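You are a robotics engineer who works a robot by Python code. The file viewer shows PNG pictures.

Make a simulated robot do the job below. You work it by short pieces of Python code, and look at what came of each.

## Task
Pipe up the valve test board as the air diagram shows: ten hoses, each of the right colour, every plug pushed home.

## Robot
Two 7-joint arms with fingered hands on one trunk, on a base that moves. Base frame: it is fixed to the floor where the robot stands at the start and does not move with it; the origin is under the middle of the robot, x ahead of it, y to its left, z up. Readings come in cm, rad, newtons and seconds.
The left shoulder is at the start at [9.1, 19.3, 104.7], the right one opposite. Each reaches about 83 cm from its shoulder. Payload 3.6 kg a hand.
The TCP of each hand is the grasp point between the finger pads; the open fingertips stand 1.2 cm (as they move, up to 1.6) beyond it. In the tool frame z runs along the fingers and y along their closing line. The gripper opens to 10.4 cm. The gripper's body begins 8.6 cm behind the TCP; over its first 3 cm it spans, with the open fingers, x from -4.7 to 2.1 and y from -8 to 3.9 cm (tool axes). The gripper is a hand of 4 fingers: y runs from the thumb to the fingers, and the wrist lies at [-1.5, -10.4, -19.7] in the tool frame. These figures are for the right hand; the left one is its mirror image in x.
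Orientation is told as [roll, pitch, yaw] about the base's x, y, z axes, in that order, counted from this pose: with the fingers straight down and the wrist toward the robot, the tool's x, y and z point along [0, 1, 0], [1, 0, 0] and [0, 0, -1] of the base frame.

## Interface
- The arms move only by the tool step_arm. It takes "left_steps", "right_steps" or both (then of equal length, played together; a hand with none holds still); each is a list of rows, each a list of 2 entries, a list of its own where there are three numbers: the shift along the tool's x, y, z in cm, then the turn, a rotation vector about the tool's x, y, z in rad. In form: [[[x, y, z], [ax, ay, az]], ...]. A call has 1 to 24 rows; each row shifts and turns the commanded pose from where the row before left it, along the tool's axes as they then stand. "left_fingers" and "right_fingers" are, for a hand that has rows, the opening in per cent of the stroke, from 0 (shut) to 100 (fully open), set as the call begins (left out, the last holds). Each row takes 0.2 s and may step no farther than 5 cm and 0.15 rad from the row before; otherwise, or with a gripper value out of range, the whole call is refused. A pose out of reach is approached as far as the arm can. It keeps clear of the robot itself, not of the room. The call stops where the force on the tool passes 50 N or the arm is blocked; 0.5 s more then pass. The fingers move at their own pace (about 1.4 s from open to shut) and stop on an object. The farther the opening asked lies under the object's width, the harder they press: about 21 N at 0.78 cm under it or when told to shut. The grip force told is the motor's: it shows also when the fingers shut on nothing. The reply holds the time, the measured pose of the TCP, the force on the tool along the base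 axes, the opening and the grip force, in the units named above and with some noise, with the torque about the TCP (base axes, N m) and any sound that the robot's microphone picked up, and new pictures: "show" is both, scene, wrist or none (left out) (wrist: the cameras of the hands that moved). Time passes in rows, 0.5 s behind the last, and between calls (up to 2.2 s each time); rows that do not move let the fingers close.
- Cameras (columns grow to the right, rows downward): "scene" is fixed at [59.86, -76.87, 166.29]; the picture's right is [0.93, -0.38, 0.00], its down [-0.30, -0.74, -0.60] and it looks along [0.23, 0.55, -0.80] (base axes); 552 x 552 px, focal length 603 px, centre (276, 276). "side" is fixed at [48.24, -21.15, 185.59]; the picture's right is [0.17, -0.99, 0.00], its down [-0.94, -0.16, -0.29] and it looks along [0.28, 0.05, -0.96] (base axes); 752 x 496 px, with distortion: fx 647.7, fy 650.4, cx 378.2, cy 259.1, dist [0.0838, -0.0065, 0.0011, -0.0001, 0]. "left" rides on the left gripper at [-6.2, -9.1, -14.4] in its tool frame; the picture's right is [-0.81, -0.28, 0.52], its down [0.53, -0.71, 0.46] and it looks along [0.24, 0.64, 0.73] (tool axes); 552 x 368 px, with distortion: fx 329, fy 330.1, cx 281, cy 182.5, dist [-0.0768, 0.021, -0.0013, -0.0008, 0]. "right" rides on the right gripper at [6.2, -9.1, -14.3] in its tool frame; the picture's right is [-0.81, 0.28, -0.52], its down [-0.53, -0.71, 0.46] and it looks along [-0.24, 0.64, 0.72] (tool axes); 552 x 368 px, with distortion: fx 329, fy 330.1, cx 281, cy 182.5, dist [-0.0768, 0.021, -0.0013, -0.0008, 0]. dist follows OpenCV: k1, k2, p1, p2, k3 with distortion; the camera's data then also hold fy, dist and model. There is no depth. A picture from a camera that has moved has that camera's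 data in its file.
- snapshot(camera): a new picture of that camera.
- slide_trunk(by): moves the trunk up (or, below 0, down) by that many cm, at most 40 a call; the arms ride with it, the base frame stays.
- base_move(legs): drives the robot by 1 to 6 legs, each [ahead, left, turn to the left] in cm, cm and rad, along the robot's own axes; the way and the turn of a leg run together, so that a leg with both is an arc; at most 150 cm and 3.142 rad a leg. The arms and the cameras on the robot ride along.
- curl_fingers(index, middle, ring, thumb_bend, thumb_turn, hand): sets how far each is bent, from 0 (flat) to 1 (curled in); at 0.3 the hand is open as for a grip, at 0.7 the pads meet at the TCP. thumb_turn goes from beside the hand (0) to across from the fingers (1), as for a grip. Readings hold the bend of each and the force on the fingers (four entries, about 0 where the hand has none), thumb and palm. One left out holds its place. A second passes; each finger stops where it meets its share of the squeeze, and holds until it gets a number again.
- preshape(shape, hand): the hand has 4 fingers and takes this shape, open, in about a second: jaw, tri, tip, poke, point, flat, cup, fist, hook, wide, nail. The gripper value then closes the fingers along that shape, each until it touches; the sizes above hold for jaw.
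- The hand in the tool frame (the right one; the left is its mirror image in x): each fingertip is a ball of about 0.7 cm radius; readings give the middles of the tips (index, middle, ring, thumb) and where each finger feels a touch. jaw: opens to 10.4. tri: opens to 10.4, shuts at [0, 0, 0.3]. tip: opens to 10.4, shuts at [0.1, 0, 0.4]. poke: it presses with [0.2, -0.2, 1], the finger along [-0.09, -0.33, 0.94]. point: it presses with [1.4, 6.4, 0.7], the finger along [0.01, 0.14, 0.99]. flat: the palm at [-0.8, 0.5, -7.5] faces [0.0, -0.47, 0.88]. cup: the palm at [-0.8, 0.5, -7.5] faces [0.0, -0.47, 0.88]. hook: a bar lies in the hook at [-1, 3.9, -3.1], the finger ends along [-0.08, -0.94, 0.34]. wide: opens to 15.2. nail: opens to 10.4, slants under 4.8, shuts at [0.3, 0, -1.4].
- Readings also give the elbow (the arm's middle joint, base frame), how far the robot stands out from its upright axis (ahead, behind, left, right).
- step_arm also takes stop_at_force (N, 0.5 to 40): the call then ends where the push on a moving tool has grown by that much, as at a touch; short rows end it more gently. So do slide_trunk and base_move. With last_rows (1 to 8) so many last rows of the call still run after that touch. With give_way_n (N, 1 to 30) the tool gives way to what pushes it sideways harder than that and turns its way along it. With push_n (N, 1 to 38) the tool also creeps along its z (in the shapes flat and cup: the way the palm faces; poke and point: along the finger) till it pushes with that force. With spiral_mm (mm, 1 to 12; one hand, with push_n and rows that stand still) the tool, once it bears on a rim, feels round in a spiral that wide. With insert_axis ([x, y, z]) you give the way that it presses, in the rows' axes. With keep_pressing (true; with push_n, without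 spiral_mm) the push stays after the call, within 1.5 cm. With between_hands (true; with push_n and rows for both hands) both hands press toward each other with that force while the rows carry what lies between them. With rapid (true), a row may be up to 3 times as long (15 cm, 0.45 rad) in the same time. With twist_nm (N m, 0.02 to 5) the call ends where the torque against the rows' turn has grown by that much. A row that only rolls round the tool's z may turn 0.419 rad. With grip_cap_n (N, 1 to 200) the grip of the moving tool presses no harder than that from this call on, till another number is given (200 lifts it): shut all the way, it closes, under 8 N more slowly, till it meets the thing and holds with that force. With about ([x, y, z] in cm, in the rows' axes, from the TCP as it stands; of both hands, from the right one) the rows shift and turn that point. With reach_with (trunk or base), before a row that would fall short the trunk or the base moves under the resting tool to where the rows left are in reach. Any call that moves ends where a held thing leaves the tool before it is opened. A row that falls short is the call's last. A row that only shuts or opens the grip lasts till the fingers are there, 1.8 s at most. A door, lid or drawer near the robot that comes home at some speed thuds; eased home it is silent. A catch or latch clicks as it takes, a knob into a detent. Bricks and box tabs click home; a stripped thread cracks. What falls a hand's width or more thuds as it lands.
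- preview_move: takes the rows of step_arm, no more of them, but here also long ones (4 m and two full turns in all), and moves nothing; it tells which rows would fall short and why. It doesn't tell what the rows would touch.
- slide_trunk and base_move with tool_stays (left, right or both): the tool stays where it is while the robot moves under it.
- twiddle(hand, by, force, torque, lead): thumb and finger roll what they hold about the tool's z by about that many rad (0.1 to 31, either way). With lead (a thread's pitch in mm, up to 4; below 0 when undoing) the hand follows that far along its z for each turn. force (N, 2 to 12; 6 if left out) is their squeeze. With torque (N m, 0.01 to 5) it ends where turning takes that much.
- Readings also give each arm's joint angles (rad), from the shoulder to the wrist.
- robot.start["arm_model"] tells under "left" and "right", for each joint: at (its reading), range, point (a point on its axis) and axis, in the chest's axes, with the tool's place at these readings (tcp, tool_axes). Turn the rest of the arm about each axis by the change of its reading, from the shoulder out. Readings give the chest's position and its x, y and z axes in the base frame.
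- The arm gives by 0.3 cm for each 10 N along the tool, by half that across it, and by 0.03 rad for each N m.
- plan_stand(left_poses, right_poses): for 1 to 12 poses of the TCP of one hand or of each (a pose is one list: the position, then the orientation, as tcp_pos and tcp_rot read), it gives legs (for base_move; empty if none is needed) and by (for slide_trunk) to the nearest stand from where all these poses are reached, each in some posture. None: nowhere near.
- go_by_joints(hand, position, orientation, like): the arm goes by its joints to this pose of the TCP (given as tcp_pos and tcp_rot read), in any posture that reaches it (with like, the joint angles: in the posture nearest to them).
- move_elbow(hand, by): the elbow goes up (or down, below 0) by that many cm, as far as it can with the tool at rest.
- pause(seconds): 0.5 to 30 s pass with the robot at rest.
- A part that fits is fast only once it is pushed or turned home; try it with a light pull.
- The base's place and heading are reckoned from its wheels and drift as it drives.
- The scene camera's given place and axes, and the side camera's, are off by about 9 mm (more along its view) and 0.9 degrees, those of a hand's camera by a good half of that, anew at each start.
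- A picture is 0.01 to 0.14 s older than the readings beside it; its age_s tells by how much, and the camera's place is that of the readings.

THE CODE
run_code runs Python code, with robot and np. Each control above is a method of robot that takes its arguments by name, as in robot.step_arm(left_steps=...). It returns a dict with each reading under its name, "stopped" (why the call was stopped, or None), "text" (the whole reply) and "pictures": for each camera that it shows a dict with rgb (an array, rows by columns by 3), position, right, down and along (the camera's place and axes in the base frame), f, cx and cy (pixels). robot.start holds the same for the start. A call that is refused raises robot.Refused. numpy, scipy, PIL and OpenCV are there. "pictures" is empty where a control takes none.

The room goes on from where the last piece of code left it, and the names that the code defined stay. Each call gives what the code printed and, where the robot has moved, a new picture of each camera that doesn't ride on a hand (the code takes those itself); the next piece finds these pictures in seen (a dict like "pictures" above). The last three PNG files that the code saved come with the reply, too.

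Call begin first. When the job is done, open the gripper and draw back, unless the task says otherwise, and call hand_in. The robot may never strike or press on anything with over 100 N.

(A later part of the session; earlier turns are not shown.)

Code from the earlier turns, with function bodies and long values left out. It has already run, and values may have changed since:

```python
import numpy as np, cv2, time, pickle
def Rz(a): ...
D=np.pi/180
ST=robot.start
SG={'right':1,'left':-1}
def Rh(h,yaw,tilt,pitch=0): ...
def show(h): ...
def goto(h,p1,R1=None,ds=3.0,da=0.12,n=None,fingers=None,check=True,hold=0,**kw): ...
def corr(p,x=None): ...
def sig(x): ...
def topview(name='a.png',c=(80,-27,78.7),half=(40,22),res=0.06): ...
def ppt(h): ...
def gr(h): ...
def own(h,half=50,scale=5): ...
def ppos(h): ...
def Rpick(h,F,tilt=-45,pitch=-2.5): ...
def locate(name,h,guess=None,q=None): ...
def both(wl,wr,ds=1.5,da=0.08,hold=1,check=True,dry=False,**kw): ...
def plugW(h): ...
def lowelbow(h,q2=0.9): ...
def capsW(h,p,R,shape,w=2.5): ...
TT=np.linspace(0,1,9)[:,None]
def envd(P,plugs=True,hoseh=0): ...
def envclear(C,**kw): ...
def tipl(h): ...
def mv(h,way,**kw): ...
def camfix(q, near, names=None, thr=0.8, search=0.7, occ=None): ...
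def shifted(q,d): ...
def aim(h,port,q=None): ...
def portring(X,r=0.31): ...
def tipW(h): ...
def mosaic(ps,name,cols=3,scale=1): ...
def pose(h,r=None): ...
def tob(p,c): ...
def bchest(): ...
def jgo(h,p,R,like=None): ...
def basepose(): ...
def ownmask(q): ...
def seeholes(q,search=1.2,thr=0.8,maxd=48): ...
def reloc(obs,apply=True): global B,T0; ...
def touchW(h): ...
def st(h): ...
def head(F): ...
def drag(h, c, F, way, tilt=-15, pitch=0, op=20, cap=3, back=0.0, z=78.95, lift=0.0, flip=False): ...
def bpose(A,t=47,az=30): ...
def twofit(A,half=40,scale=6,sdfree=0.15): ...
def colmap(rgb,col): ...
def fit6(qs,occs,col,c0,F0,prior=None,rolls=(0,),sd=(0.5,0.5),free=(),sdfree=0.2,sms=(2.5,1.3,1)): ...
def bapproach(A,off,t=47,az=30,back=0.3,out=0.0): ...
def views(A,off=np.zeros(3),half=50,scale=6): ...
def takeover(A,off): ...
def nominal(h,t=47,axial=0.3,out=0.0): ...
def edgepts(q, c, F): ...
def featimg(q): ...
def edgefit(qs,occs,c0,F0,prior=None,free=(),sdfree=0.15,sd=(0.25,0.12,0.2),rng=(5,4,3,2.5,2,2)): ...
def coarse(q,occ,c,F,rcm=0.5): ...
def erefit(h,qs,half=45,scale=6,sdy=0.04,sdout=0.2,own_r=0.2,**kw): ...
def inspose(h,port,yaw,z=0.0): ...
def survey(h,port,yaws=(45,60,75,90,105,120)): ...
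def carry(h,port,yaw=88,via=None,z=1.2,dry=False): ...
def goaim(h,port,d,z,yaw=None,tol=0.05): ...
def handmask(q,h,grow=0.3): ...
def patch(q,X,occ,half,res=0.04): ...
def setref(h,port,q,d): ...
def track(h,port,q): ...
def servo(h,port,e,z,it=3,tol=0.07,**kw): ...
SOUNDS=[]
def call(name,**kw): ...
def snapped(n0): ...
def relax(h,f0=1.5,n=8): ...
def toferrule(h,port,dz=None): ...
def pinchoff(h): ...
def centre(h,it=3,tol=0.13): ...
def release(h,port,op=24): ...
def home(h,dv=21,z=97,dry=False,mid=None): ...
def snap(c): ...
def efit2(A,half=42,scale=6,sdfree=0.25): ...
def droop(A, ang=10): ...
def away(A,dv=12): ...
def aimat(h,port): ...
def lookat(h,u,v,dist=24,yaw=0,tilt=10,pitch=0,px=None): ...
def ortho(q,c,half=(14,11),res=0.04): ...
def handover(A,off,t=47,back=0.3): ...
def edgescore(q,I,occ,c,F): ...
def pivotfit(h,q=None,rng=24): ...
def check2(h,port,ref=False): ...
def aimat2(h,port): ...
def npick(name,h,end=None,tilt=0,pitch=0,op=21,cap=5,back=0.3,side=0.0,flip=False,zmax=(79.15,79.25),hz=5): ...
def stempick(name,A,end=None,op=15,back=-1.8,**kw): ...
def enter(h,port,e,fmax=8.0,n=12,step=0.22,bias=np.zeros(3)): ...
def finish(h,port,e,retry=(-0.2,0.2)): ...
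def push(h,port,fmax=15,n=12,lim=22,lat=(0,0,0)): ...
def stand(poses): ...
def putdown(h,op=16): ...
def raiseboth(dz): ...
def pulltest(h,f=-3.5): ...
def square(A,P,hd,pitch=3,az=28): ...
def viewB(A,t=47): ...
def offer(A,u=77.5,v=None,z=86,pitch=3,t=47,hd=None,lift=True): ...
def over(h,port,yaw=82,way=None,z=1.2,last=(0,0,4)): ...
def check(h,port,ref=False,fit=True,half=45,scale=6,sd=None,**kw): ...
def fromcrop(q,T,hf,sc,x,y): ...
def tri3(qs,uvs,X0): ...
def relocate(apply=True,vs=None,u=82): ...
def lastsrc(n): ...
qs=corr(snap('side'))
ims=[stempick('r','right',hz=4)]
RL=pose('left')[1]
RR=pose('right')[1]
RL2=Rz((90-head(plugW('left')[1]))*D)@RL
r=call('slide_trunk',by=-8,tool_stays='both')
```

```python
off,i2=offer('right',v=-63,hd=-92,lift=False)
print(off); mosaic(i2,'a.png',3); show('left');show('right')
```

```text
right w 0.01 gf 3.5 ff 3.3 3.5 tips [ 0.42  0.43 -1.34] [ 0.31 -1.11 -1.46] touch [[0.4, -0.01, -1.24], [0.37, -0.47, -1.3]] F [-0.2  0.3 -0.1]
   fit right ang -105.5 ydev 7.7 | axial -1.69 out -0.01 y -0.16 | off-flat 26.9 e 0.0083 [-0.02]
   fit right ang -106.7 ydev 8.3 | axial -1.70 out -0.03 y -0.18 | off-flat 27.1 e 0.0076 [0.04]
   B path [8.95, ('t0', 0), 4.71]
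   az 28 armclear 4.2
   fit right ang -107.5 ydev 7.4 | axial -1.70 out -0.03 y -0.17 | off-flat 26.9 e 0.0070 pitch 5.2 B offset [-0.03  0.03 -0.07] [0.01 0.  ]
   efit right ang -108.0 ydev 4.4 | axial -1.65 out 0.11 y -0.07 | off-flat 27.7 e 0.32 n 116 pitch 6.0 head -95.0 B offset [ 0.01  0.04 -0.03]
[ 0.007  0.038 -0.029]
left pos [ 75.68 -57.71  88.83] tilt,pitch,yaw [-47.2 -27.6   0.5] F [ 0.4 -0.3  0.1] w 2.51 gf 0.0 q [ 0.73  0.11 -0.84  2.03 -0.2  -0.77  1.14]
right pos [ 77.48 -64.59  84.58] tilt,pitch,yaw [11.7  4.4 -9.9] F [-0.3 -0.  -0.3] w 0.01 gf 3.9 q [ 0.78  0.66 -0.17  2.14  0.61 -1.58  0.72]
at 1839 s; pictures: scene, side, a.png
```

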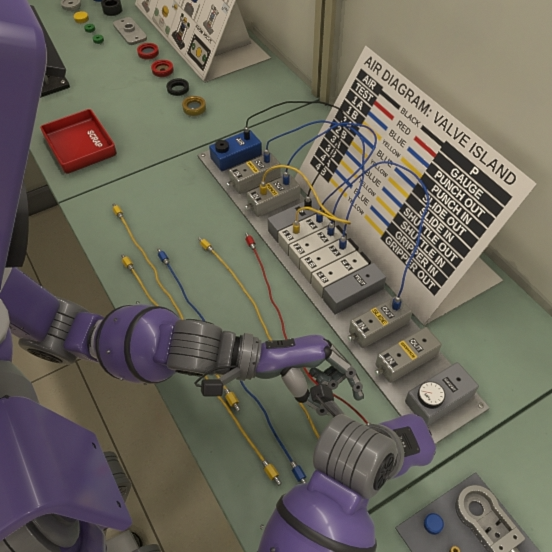

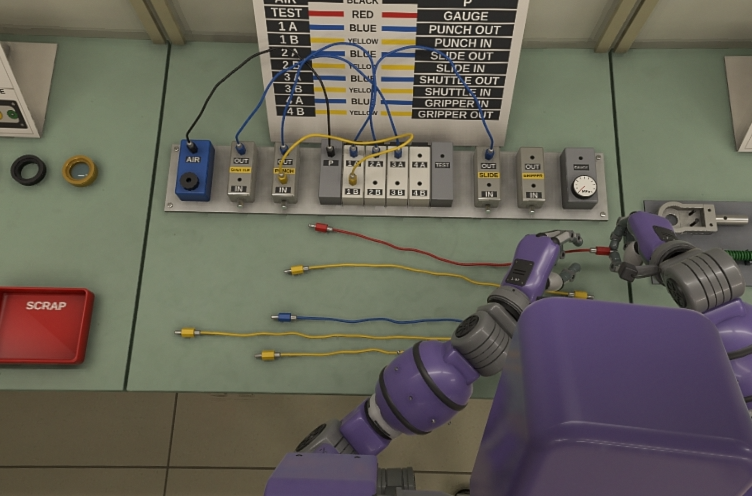

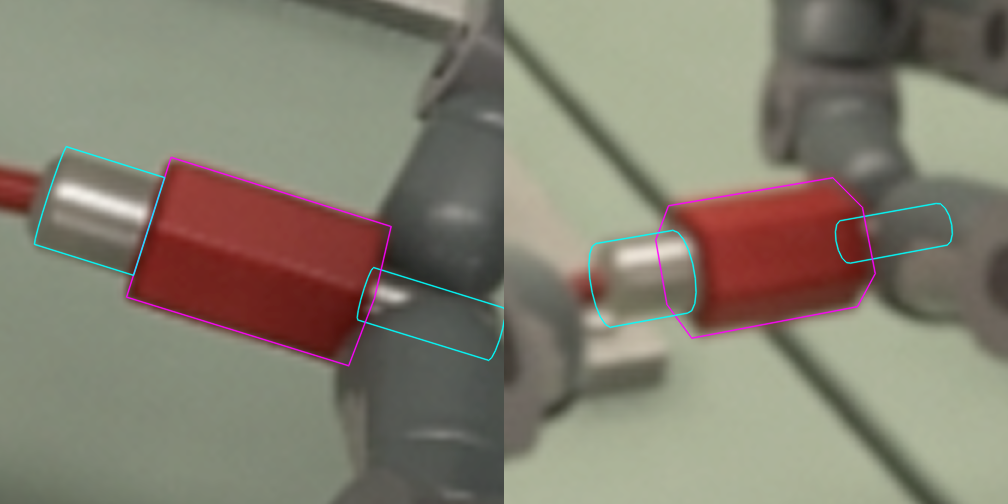

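```python
ims=handover('right',off,t=45)
away('right'); show('right')
survey('left','GA',(60,70,80,90,100))
mosaic(ims,'a.png',3); show('left')
```

```text
az 27 clear (0.84, 'i0', 'i0') (5.95, 't0', 0)
   efit right ang -108.5 ydev 4.4 | axial -1.65 out 0.17 y -0.03 | off-flat 27.5 e 0.39 n 115 pitch 6.5 head -95.0 B offset [ 0.01  0.07 -0.07]
   B off [-0.01 -0.03 -0.01] ang 0.5
   armclear 2.2
  left w 0.86 gf 3.5 ff 4.4 3.5 tips [-0.08  1.21  0.36] [-0.01 -1.22  0.28] touch [[-0.06, 0.62, 0.38], [0.01, -0.71, 0.3]] F [0.6 0.  0.2]
  right w 0.01 gf 5.6 ff 3.7 5.5 tips [ 0.42  0.43 -1.34] [ 0.31 -1.11 -1.46] touch [[0.36, 0.0, -1.19], [0.41, -0.59, -1.28]] F [-0.5 -0.2 -0.3]
  left w 0.56 gf 8.4 ff 9.3 9.3 tips [-0.17  0.99  0.51] [-0.1  -1.32  0.31] touch [[-0.09, 0.56, 0.51], [-0.12, -0.75, 0.37]] F [ 0.4  0.1 -0.3]
  left w 0.57 gf 9.3 ff 9.3 9.2 tips [-0.17  0.99  0.51] [-0.1  -1.32  0.31] touch [[-0.1, 0.56, 0.6], [-0.1, -0.78, 0.28]] F [-0.2  0.4  0.8]
   efit left ang 42.0 ydev -0.9 | axial 0.19 out -0.04 y 0.06 | off-flat 3.3 e 0.56 n 115 [array([ 0.04, -0.21,  0.03])]
right pos [ 79.06 -78.78  94.97] tilt,pitch,yaw [15.1  0.3 -5.2] F [0.7 0.2 0.2] w 1.67 gf 0.1 q [ 0.85  0.91  0.2   1.9   1.08 -1.56  0.36]
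60 (0.72, 't1', 3) (0.72, 't1', 3) (0.72, 't1', 3) [ 1.77 -0.28 -1.47  0.83  0.39 -0.9   0.14] [ 1.78 -0.27 -1.5   0.83  0.41 -0.9   0.16]
70 (0.8, 't1', 3) (0.8, 't1', 3) (0.8, 't1', 3) [ 1.82 -0.18 -1.58  0.93  0.56 -0.76  0.05] [ 1.78 -0.18 -1.5   0.93  0.51 -0.78 -0.  ]
80 (0.92, 't0', 1) (0.95, 't1', 3) (0.95, 't1', 3) [ 1.92 -0.12 -1.75  0.98  0.79 -0.56 -0.06] [ 1.79 -0.11 -1.51  0.98  0.69 -0.66 -0.24]
90 (0.92, 't0', 1) (1.17, 't1', 3) (1.17, 't1', 3) [ 2.13 -0.15 -2.16  0.96  1.26 -0.22 -0.18] [ 1.82 -0.06 -1.55  0.96  1.   -0.53 -0.58]
100 (0.92, 't0', 1) (1.11, 'i1', 3) (1.11, 'i1', 3) [ 2.21 -0.22 -2.45  0.9   0.35  0.16  0.9 ] [ 1.83 -0.05 -1.54  0.89  1.44 -0.49 -1.1 ]
left pos [ 77.33 -62.18  85.81] tilt,pitch,yaw [-51.5 -26.9  -2.2] F [-0.5 -0.   0.6] w 0.57 gf 9.2 q [ 0.78  0.04 -0.86  1.78 -0.15 -0.54  1.15]
at 1852 s; pictures: scene, side, a.png
```

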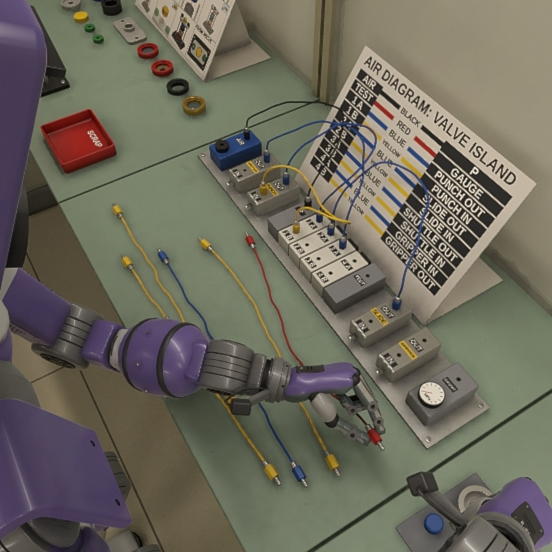

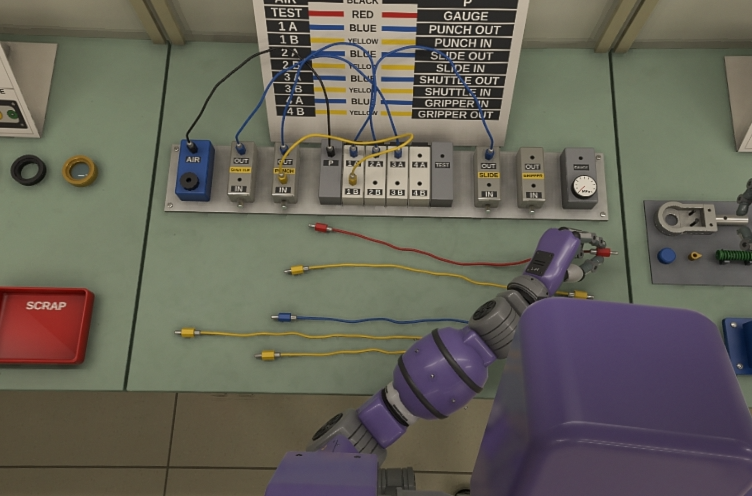

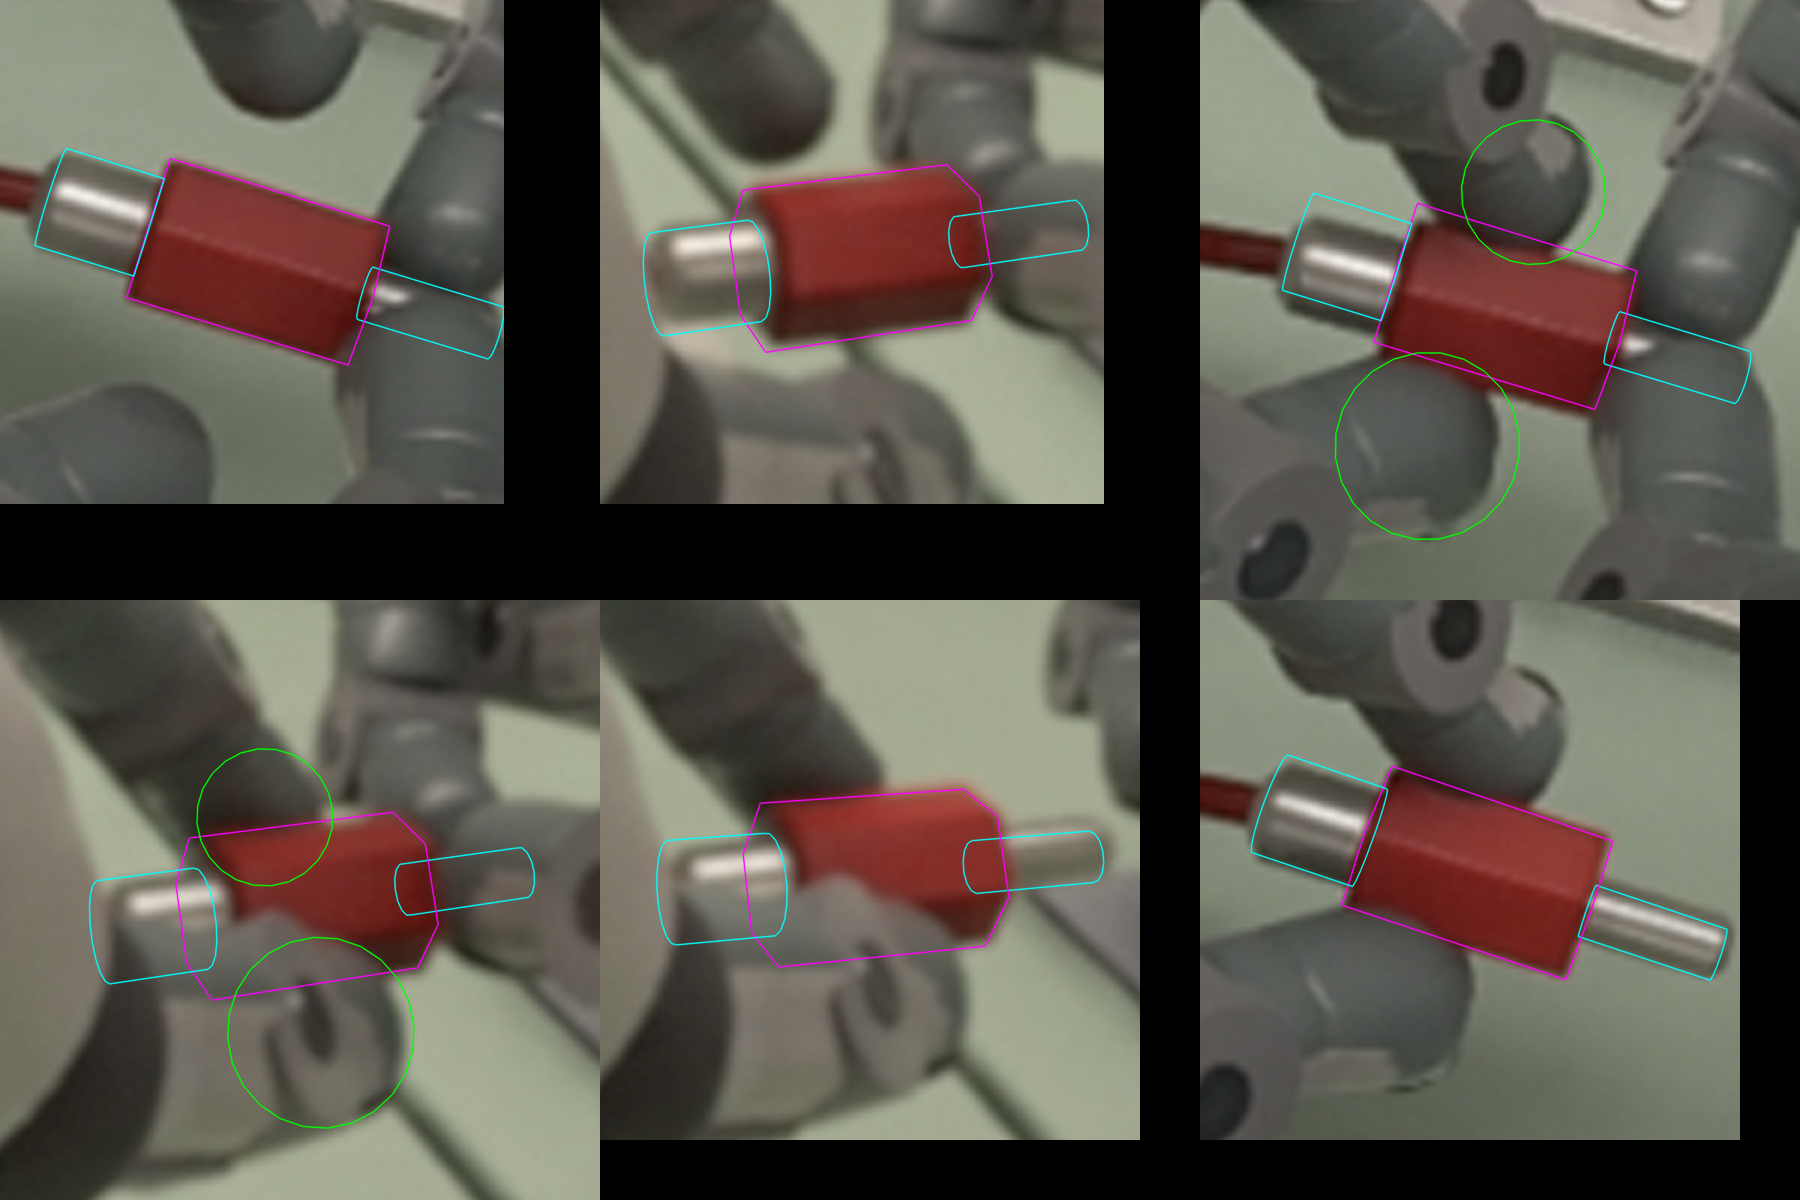

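```python
ims=over('left','GA',80,[((79.5,-64,89),0.5),((82,-64.5,91),0.92),((89,-63,91),1)],last=(-1.5,0,2))
e,d,i2=aimat('left','GA'); print(e,d)
mosaic(ims+i2,'a.png',3)
```

```text
path [2.63, ('t0', 3), 8.44]
  left w 0.55 gf 8.7 ff 8.8 8.8 tips [-0.07  0.9   0.6 ] [-0.1  -1.32  0.31] touch [[-0.1, 0.51, 0.42], [0.0, -0.89, 0.25]] F [ 0.4 -0.4 -0.4]
left pos [ 94.91 -61.55  86.72] tilt,pitch,yaw [ 42.5  -1.3 -79.6] F [ 0.4 -0.4 -0.4] w 0.55 gf 8.7 q [ 1.83 -0.1  -1.55  1.    0.7  -0.66 -0.18]
   pivot [(0.442, np.float64(2.0), 0, 0), (0.441, np.float64(-2.0), 0.1, 0.075), (0.44, np.float64(2.0), 0.1, 0)]
   efit left ang 44.1 ydev 0.3 | axial 0.19 out -0.12 y 0.06 | off-flat 7.5 e 0.35 n 48 []
   pivoted 2.1, kept 0.6
   efit left ang 43.1 ydev 1.3 | axial 0.19 out -0.09 y 0.08 | off-flat 8.4 e 0.30 n 47 []
   cam shift [ 0.01  0.14 -0.07] ['GA'] tip-port [0.07 0.08 1.17] axis [ 0.006 -0.049 -0.999]
   efit left ang 42.7 ydev 1.7 | axial 0.20 out -0.08 y 0.09 | off-flat 8.7 e 0.26 n 47 []
   cam shift [ 0.   -0.06  0.04] 0.9 tip-port [0.01 0.02 1.21] axis [ 0.002  0.002 -1.   ]
   efit left ang 42.8 ydev 1.6 | axial 0.19 out -0.08 y 0.09 | off-flat 8.5 e 0.28 n 48 []
   cam shift [ 0.03  0.09 -0.02] 0.89 tip-port [0.04 0.01 0.27] axis [ 0.     0.002 -1.   ]
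[0.042 0.01  0.269] [ 0.028  0.092 -0.017]
at 1862 s; pictures: scene, side, a.png
```

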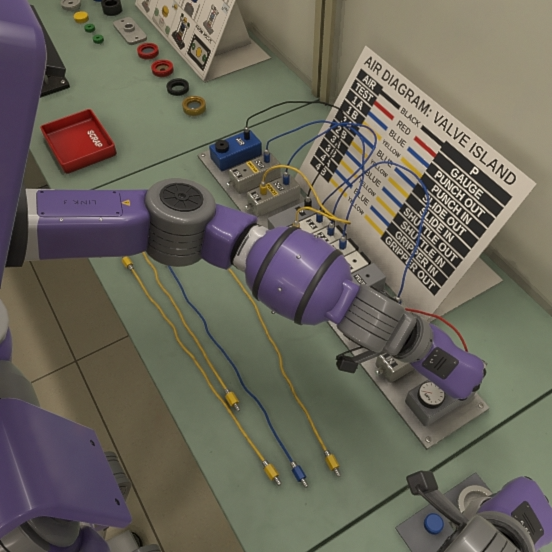

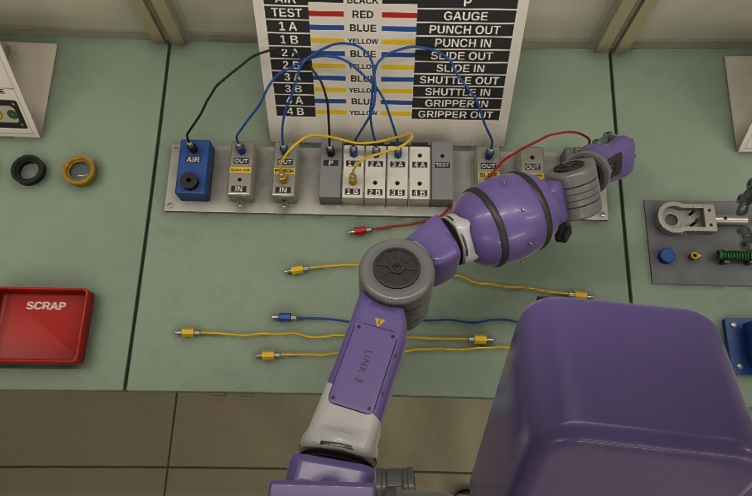

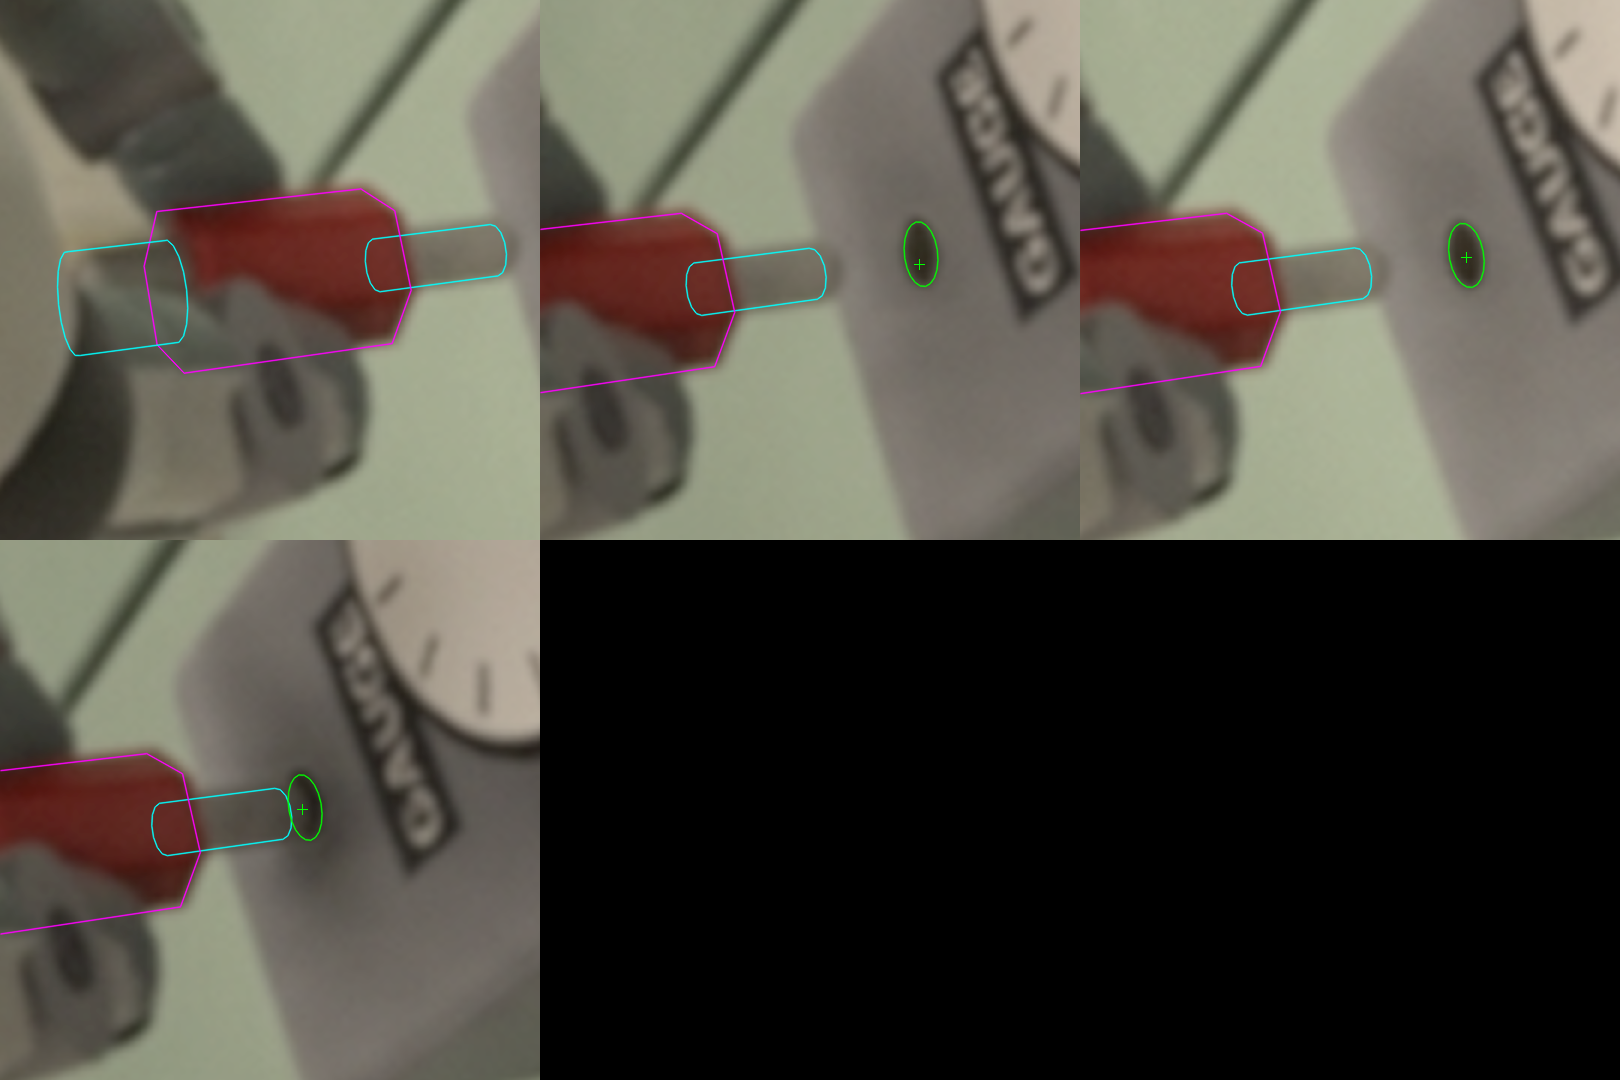

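```python
ok,ims=finish('left','GA',e); print(ok,SOUNDS[-2:])
mosaic(ims,'a.png',3)
```

```text
tip [-0.04  0.06  0.1 ] F [ 0.2 -0.1 -0.1] w 0.55 0.86
   tip [-0.01 -0.02 -0.08] F [ 0.3 -0.5  0.5] w 0.5 0.81
   tip [ 0.02 -0.01 -0.25] F [ 0.6 -0.9  2.7] w 0.5 0.76
   tip [ 0.   -0.03 -0.52] F [ 0.6 -1.   2.9] w 0.5 0.64
   tip [ 0.   -0.01 -0.57] F [-0.1 -0.2  3.8] w 0.45 0.63
   tip [ 0.1  -0.05 -0.69] F [-0.3 -0.   6.9] w 0.45 0.61
   tip [ 0.11 -0.11 -0.72] F [-0.5 -0.1  9.7] w 0.46 0.55
   pp [ 95.09 -61.65  85.61] F [-0.2 -0.1  0.9] w 0.08 ff 5.2 3.7 touch [ 95.21 -62.22  85.23] [ 95.05 -61.29  85.6 ]
   pinch off [ 0.01  0.   -0.  ] span 1.01
   pp [ 94.79 -61.49  85.44] F [ 0.7 -2.   6.4] w 0.15 ff 12.9 9.5 touch [ 94.99 -62.18  85.24] [ 94.81 -61.13  85.65]
   pp [ 94.85 -61.75  85.47] F [ 0.4 -1.8  9.2] w 0.29 ff 13.6 10.0 touch [ 94.95 -62.24  85.16] [ 94.82 -61.24  85.51]
   pp [ 94.84 -61.62  85.57] F [-0.3 -0.8 12.5] w 0.06 ff 13.4 11.4 touch [ 94.99 -62.33  85.12] [ 94.81 -61.18  85.56]
   pp [ 94.78 -61.57  85.38] F [-1.   0.3 15.8] w 0.06 ff 14.3 13.6 touch [ 94.91 -62.19  84.97] [ 94.79 -61.19  85.22]
  [ heard: snap ]
   pp [ 94.92 -61.42  84.97] F [-0.5  1.1 14.4] w 0.06 ff 13.6 13.1 touch [ 94.97 -62.11  84.7 ] [ 94.82 -60.97  84.94]
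   pp [ 94.82 -61.71  85.04] F [-1.3  1.  17.5] w 0.06 ff 16.3 13.9 touch [ 94.89 -62.28  84.64] [ 94.75 -61.08  84.95]
True [(1742.2, 'heard: snap'), (1884.1, 'heard: snap')]
at 1886 s; pictures: scene, side, a.png
```

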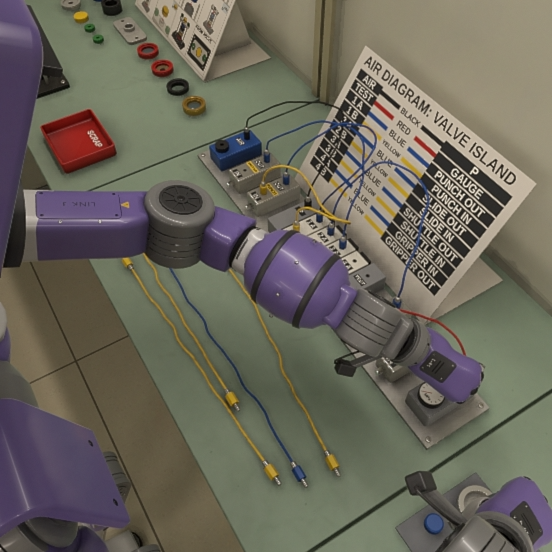

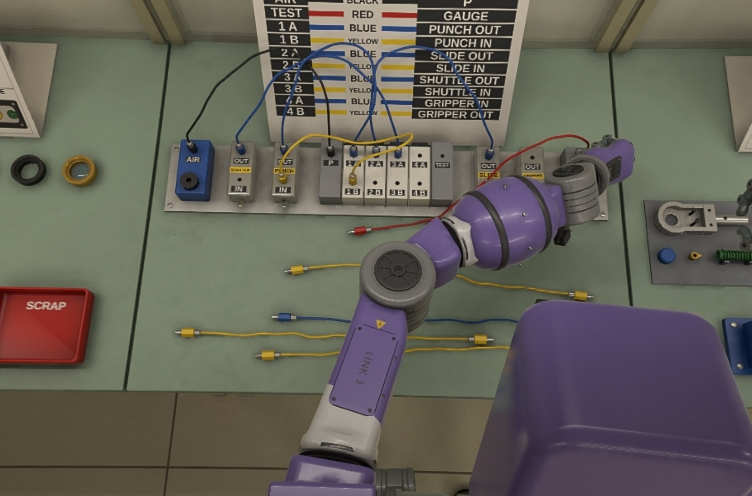

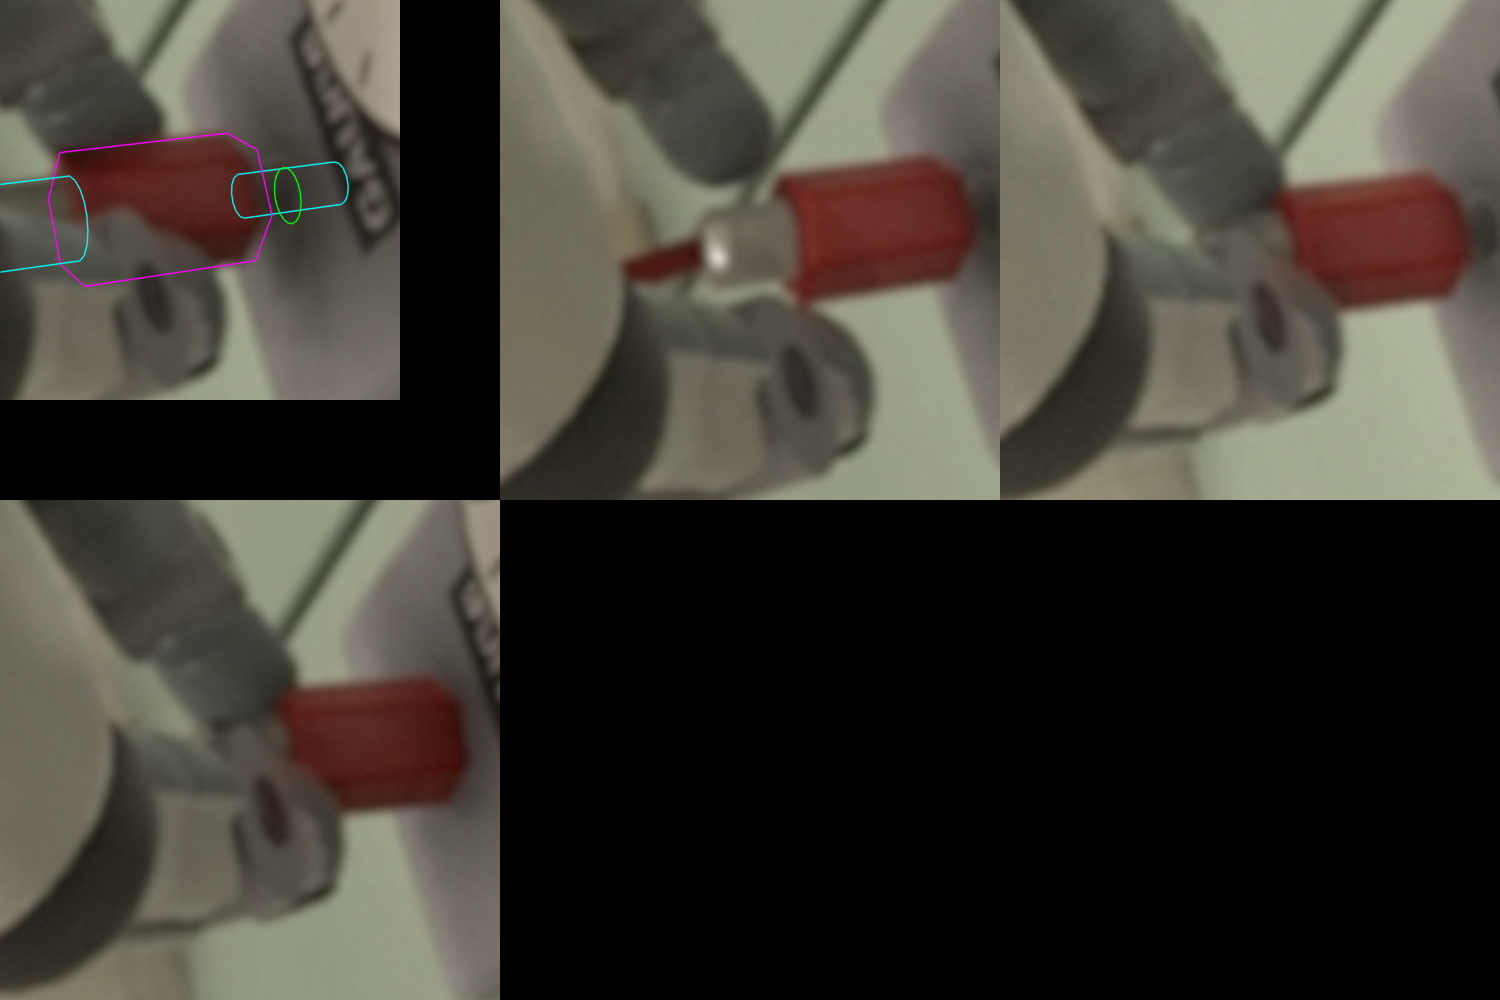

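```python
im=release('left','GA',op=20)
home('left',dv=30,z=95,mid=(79,-48,100))
mosaic([im],'a.png',1); topview('b.png',c=(84,-40,78.7),half=(30,18),res=0.05)
```

```text
pull 0.0 N z 85.90
left pos [ 88.37 -63.1   92.84] tilt,pitch,yaw [ 43.    1.5 -79.6] F [ 0.1  0.5 -0.3] w 2.19 gf 0.1 q [ 1.93 -0.06 -1.54  1.34  0.65 -0.96 -0.01]
left pos [ 80.17 -11.45  95.42] tilt,pitch,yaw [-15.1   0.2  -0. ] F [-0.1 -0.8  0.3] w 2.19 gf 0.2 q [ 0.96  1.02 -0.08  1.98  1.14 -1.43  0.54]
at 1909 s; pictures: scene, side, a.png, b.png
```

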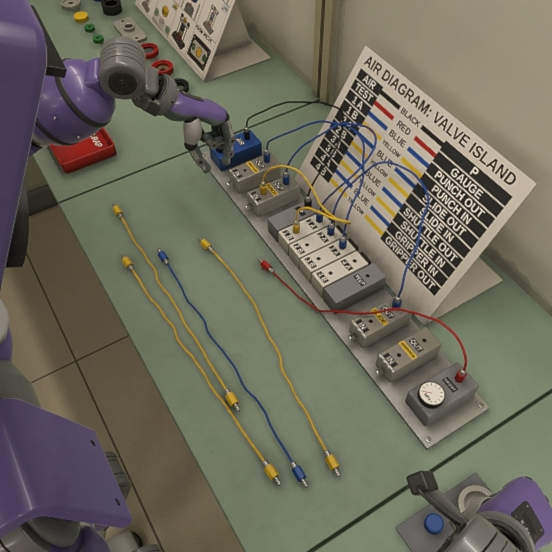

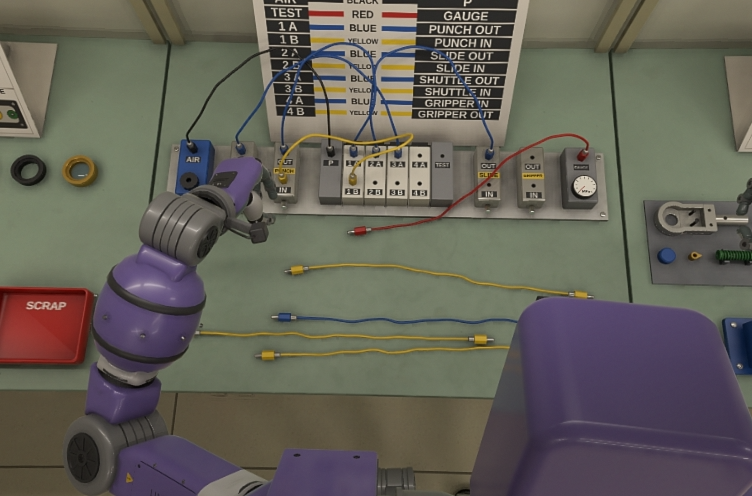

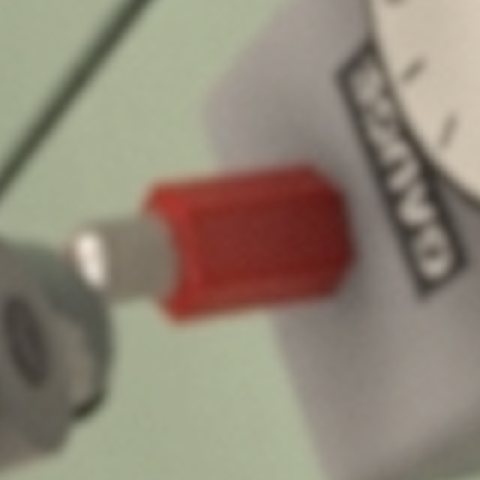

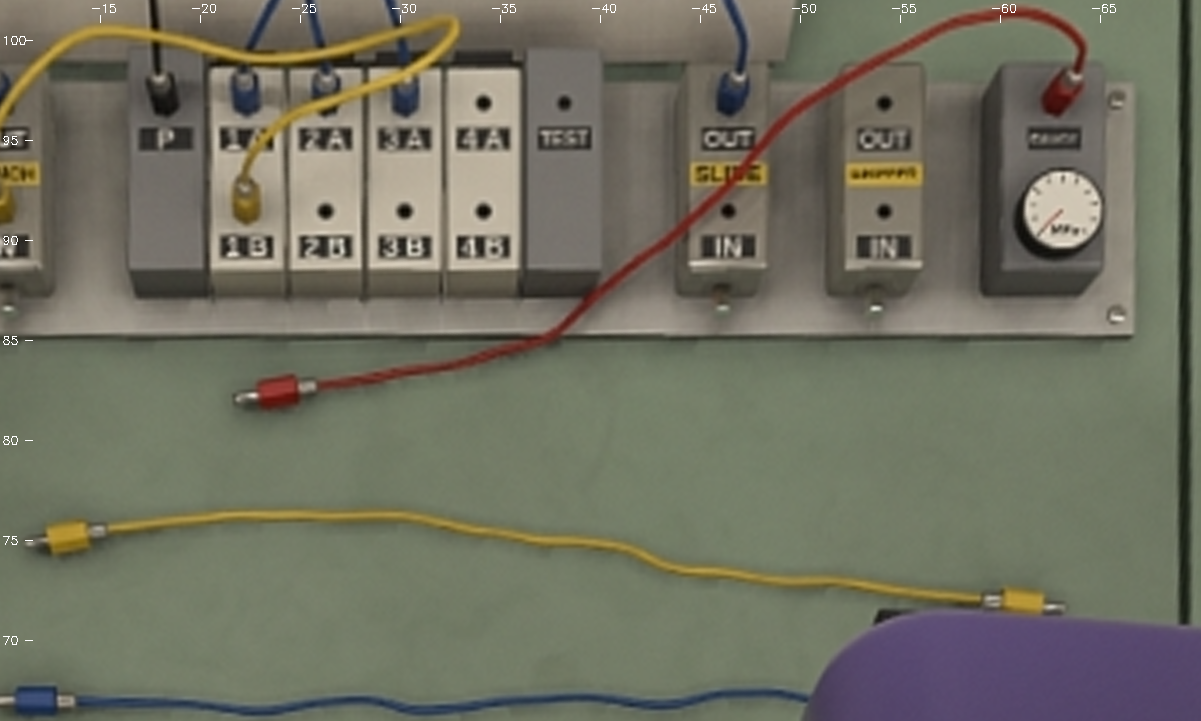

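```python
q=corr(snap('side')); c,F=locate('r','left',(82.4,-24,100),q=q)
for pitch in (0,-4,-8):
    R=Rpick('left',F,-15,pitch); pp=ppt('left'); P=np.array([c[0],c[1],78.95])-0.2*F[:,2]
    print(pitch,envclear(capsW('left',P+[0,0,0.3]-R@pp,R,'tip',3.3)))
R=Rpick('left',F,0,0); P=c+1.85*F[:,2]; pp=np.array([0.25*SG['left'],0,-1.45])
C=capsW('left',P+[0,0,0.2]-R@pp,R,'nail',3.0); PP=np.concatenate([a+TT*(b-a) for n,a,b,r in C]); rr=np.repeat([x[3] for x in C],len(TT)); print((envd(PP)[1:]-rr).min())
```

```text
r left [ 82.41 -23.89  78.64] heading 99.0 e 0.12
0 (0.3, 'i2', 1)
-4 (0.41, 't0', 0)
-8 (0.3, 't0', 0)
-0.6074326046198724
at 1909 s; pictures: none, as the robot has not moved
```

```python
ims=drag('left',c,F,[(79.9,-25.2,95)],pitch=-4,op=17,tilt=-15,back=0.2,lift=0.15)
goto('left',[80,-14,90],Rh('left',0,10,0))
q=corr(snap('side')); c,F=locate('r','left',(79.9,-25.2,95),q=q)
mosaic(ims,'a.png',4)
```

```text
clearance (0.36, 't0', 0)
   tips z [79.22 79.05]
  left w 0.83 gf 3.3 ff 3.1 3.0 tips [-0.11  1.15  0.41] [-0.03 -1.09  0.37] touch [[-0.05, 0.67, 0.58], [-0.1, -0.7, 0.57]] F [-0.1 -0.1  0.5]
  left w 0.80 gf 3.3 ff 3.4 2.9 tips [-0.13  1.01  0.39] [ 0.07 -1.    0.32] touch [[-0.09, 0.63, 0.55], [-0.11, -0.58, 0.57]] F [0.7 1.1 2.3]
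   r left [ 79.96 -25.08  78.64] heading 99.8 e 0.12
at 1925 s; pictures: scene, side, a.png
```

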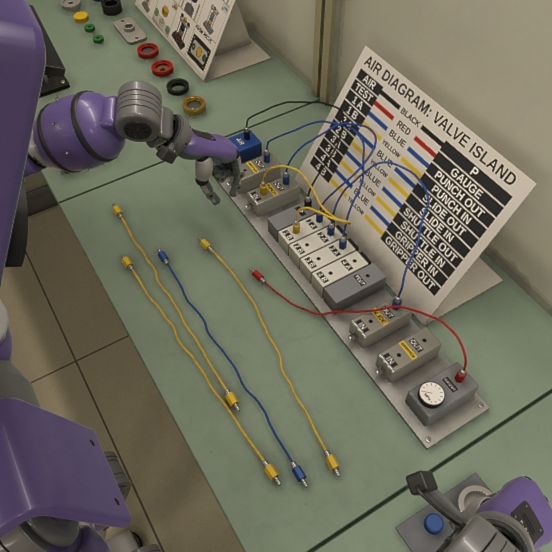

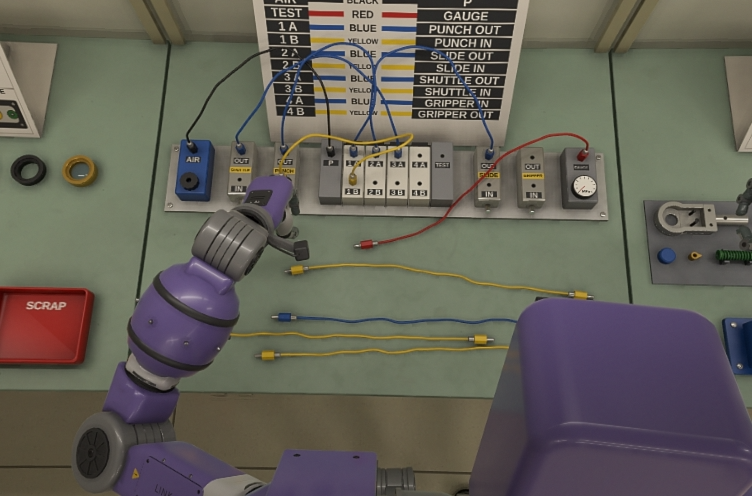

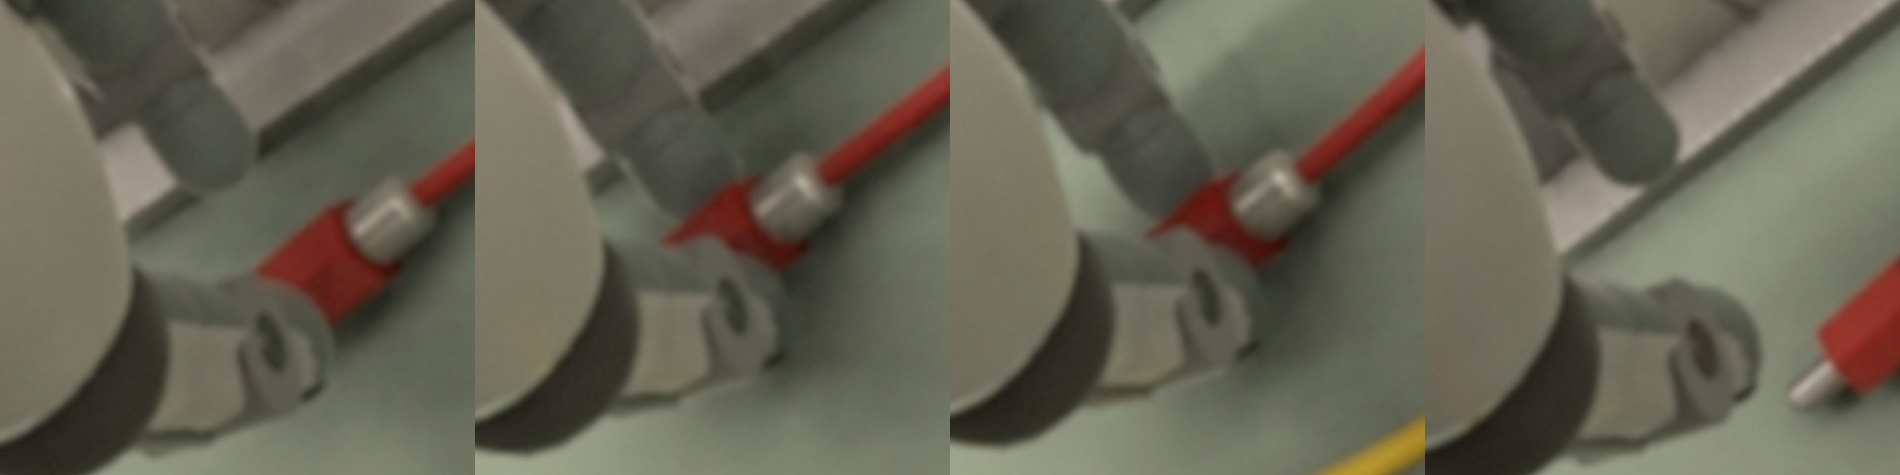

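```python
goto('right',[78,-56,97],Rh('right',0,20,0)); lowelbow('right')
ims=[stempick('r','left')]
off,i2=offer('left',v=-26,hd=96)
print(off); mosaic(ims+i2,'a.png',3); show('left');show('right')
```

```text
pick clearance 1.87
   own-cam offset [-0.01 -0.16  0.  ] dhead 0.5 e 0.15
  goto left off by 0.30 cm 0.006 rad
   touch tips z [78.78 78.92] mid off [ 0.12 -0.21  0.21]
   shut tips z [78.61 78.81]
  left w 0.23 gf 4.9 ff 3.6 3.6 tips [-0.38  0.59 -1.37] [-0.35 -0.99 -1.62] touch [[-0.42, 0.14, -1.29], [-0.25, -0.48, -1.4]] F [-0.8  0.3  0.7]
  left w 0.13 gf 8.2 ff 6.2 6.1 tips [-0.38  0.59 -1.37] [-0.35 -0.99 -1.62] touch [[-0.36, 0.04, -1.26], [-0.22, -0.51, -1.48]] F [ 0.2 -0.  -0.2]
  left w 0.13 gf 3.4 ff 3.2 3.0 tips [-0.44  0.55 -1.34] [-0.33 -1.02 -1.49] touch [[-0.33, 0.14, -1.33], [-0.31, -0.46, -1.32]] F [-0.1  0.  -0. ]
   fit left ang -102.6 ydev 5.5 | axial -1.60 out -0.01 y -0.10 | off-flat -27.3 e 0.0061 [0.17]
   fit left ang -103.2 ydev 6.0 | axial -1.60 out -0.04 y -0.12 | off-flat -24.3 e 0.0057 [0.11]
   B path [8.77, ('t0', 0), 4.63]
   az 31 armclear 3.9
   fit left ang -104.3 ydev 4.9 | axial -1.60 out 0.03 y -0.09 | off-flat -28.5 e 0.0063 pitch 5.1 B offset [ 0.02 -0.06 -0.04] [0.17 0.28]
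   efit left ang -105.8 ydev 2.7 | axial -1.53 out 0.11 y -0.01 | off-flat -29.9 e 0.28 n 114 pitch 6.8 head 98.6 B offset [ 0.07 -0.11 -0.02]
[ 0.07  -0.115 -0.021]
left pos [ 77.43 -24.19  85.01] tilt,pitch,yaw [-8.8  4.2 11.8] F [-0.1  0.5  0.4] w 0.11 gf 4.0 q [ 0.96  0.71 -0.49  2.2   0.53 -1.65  1.01]
right pos [ 76.06 -31.11  89.22] tilt,pitch,yaw [ 47.6 -31.2   3.4] F [ 0.2 -0.1  0.2] w 2.26 gf 0.1 q [ 0.64  0.19 -0.65  2.1   0.16 -0.64  0.77]
at 1951 s; pictures: scene, side, a.png
```

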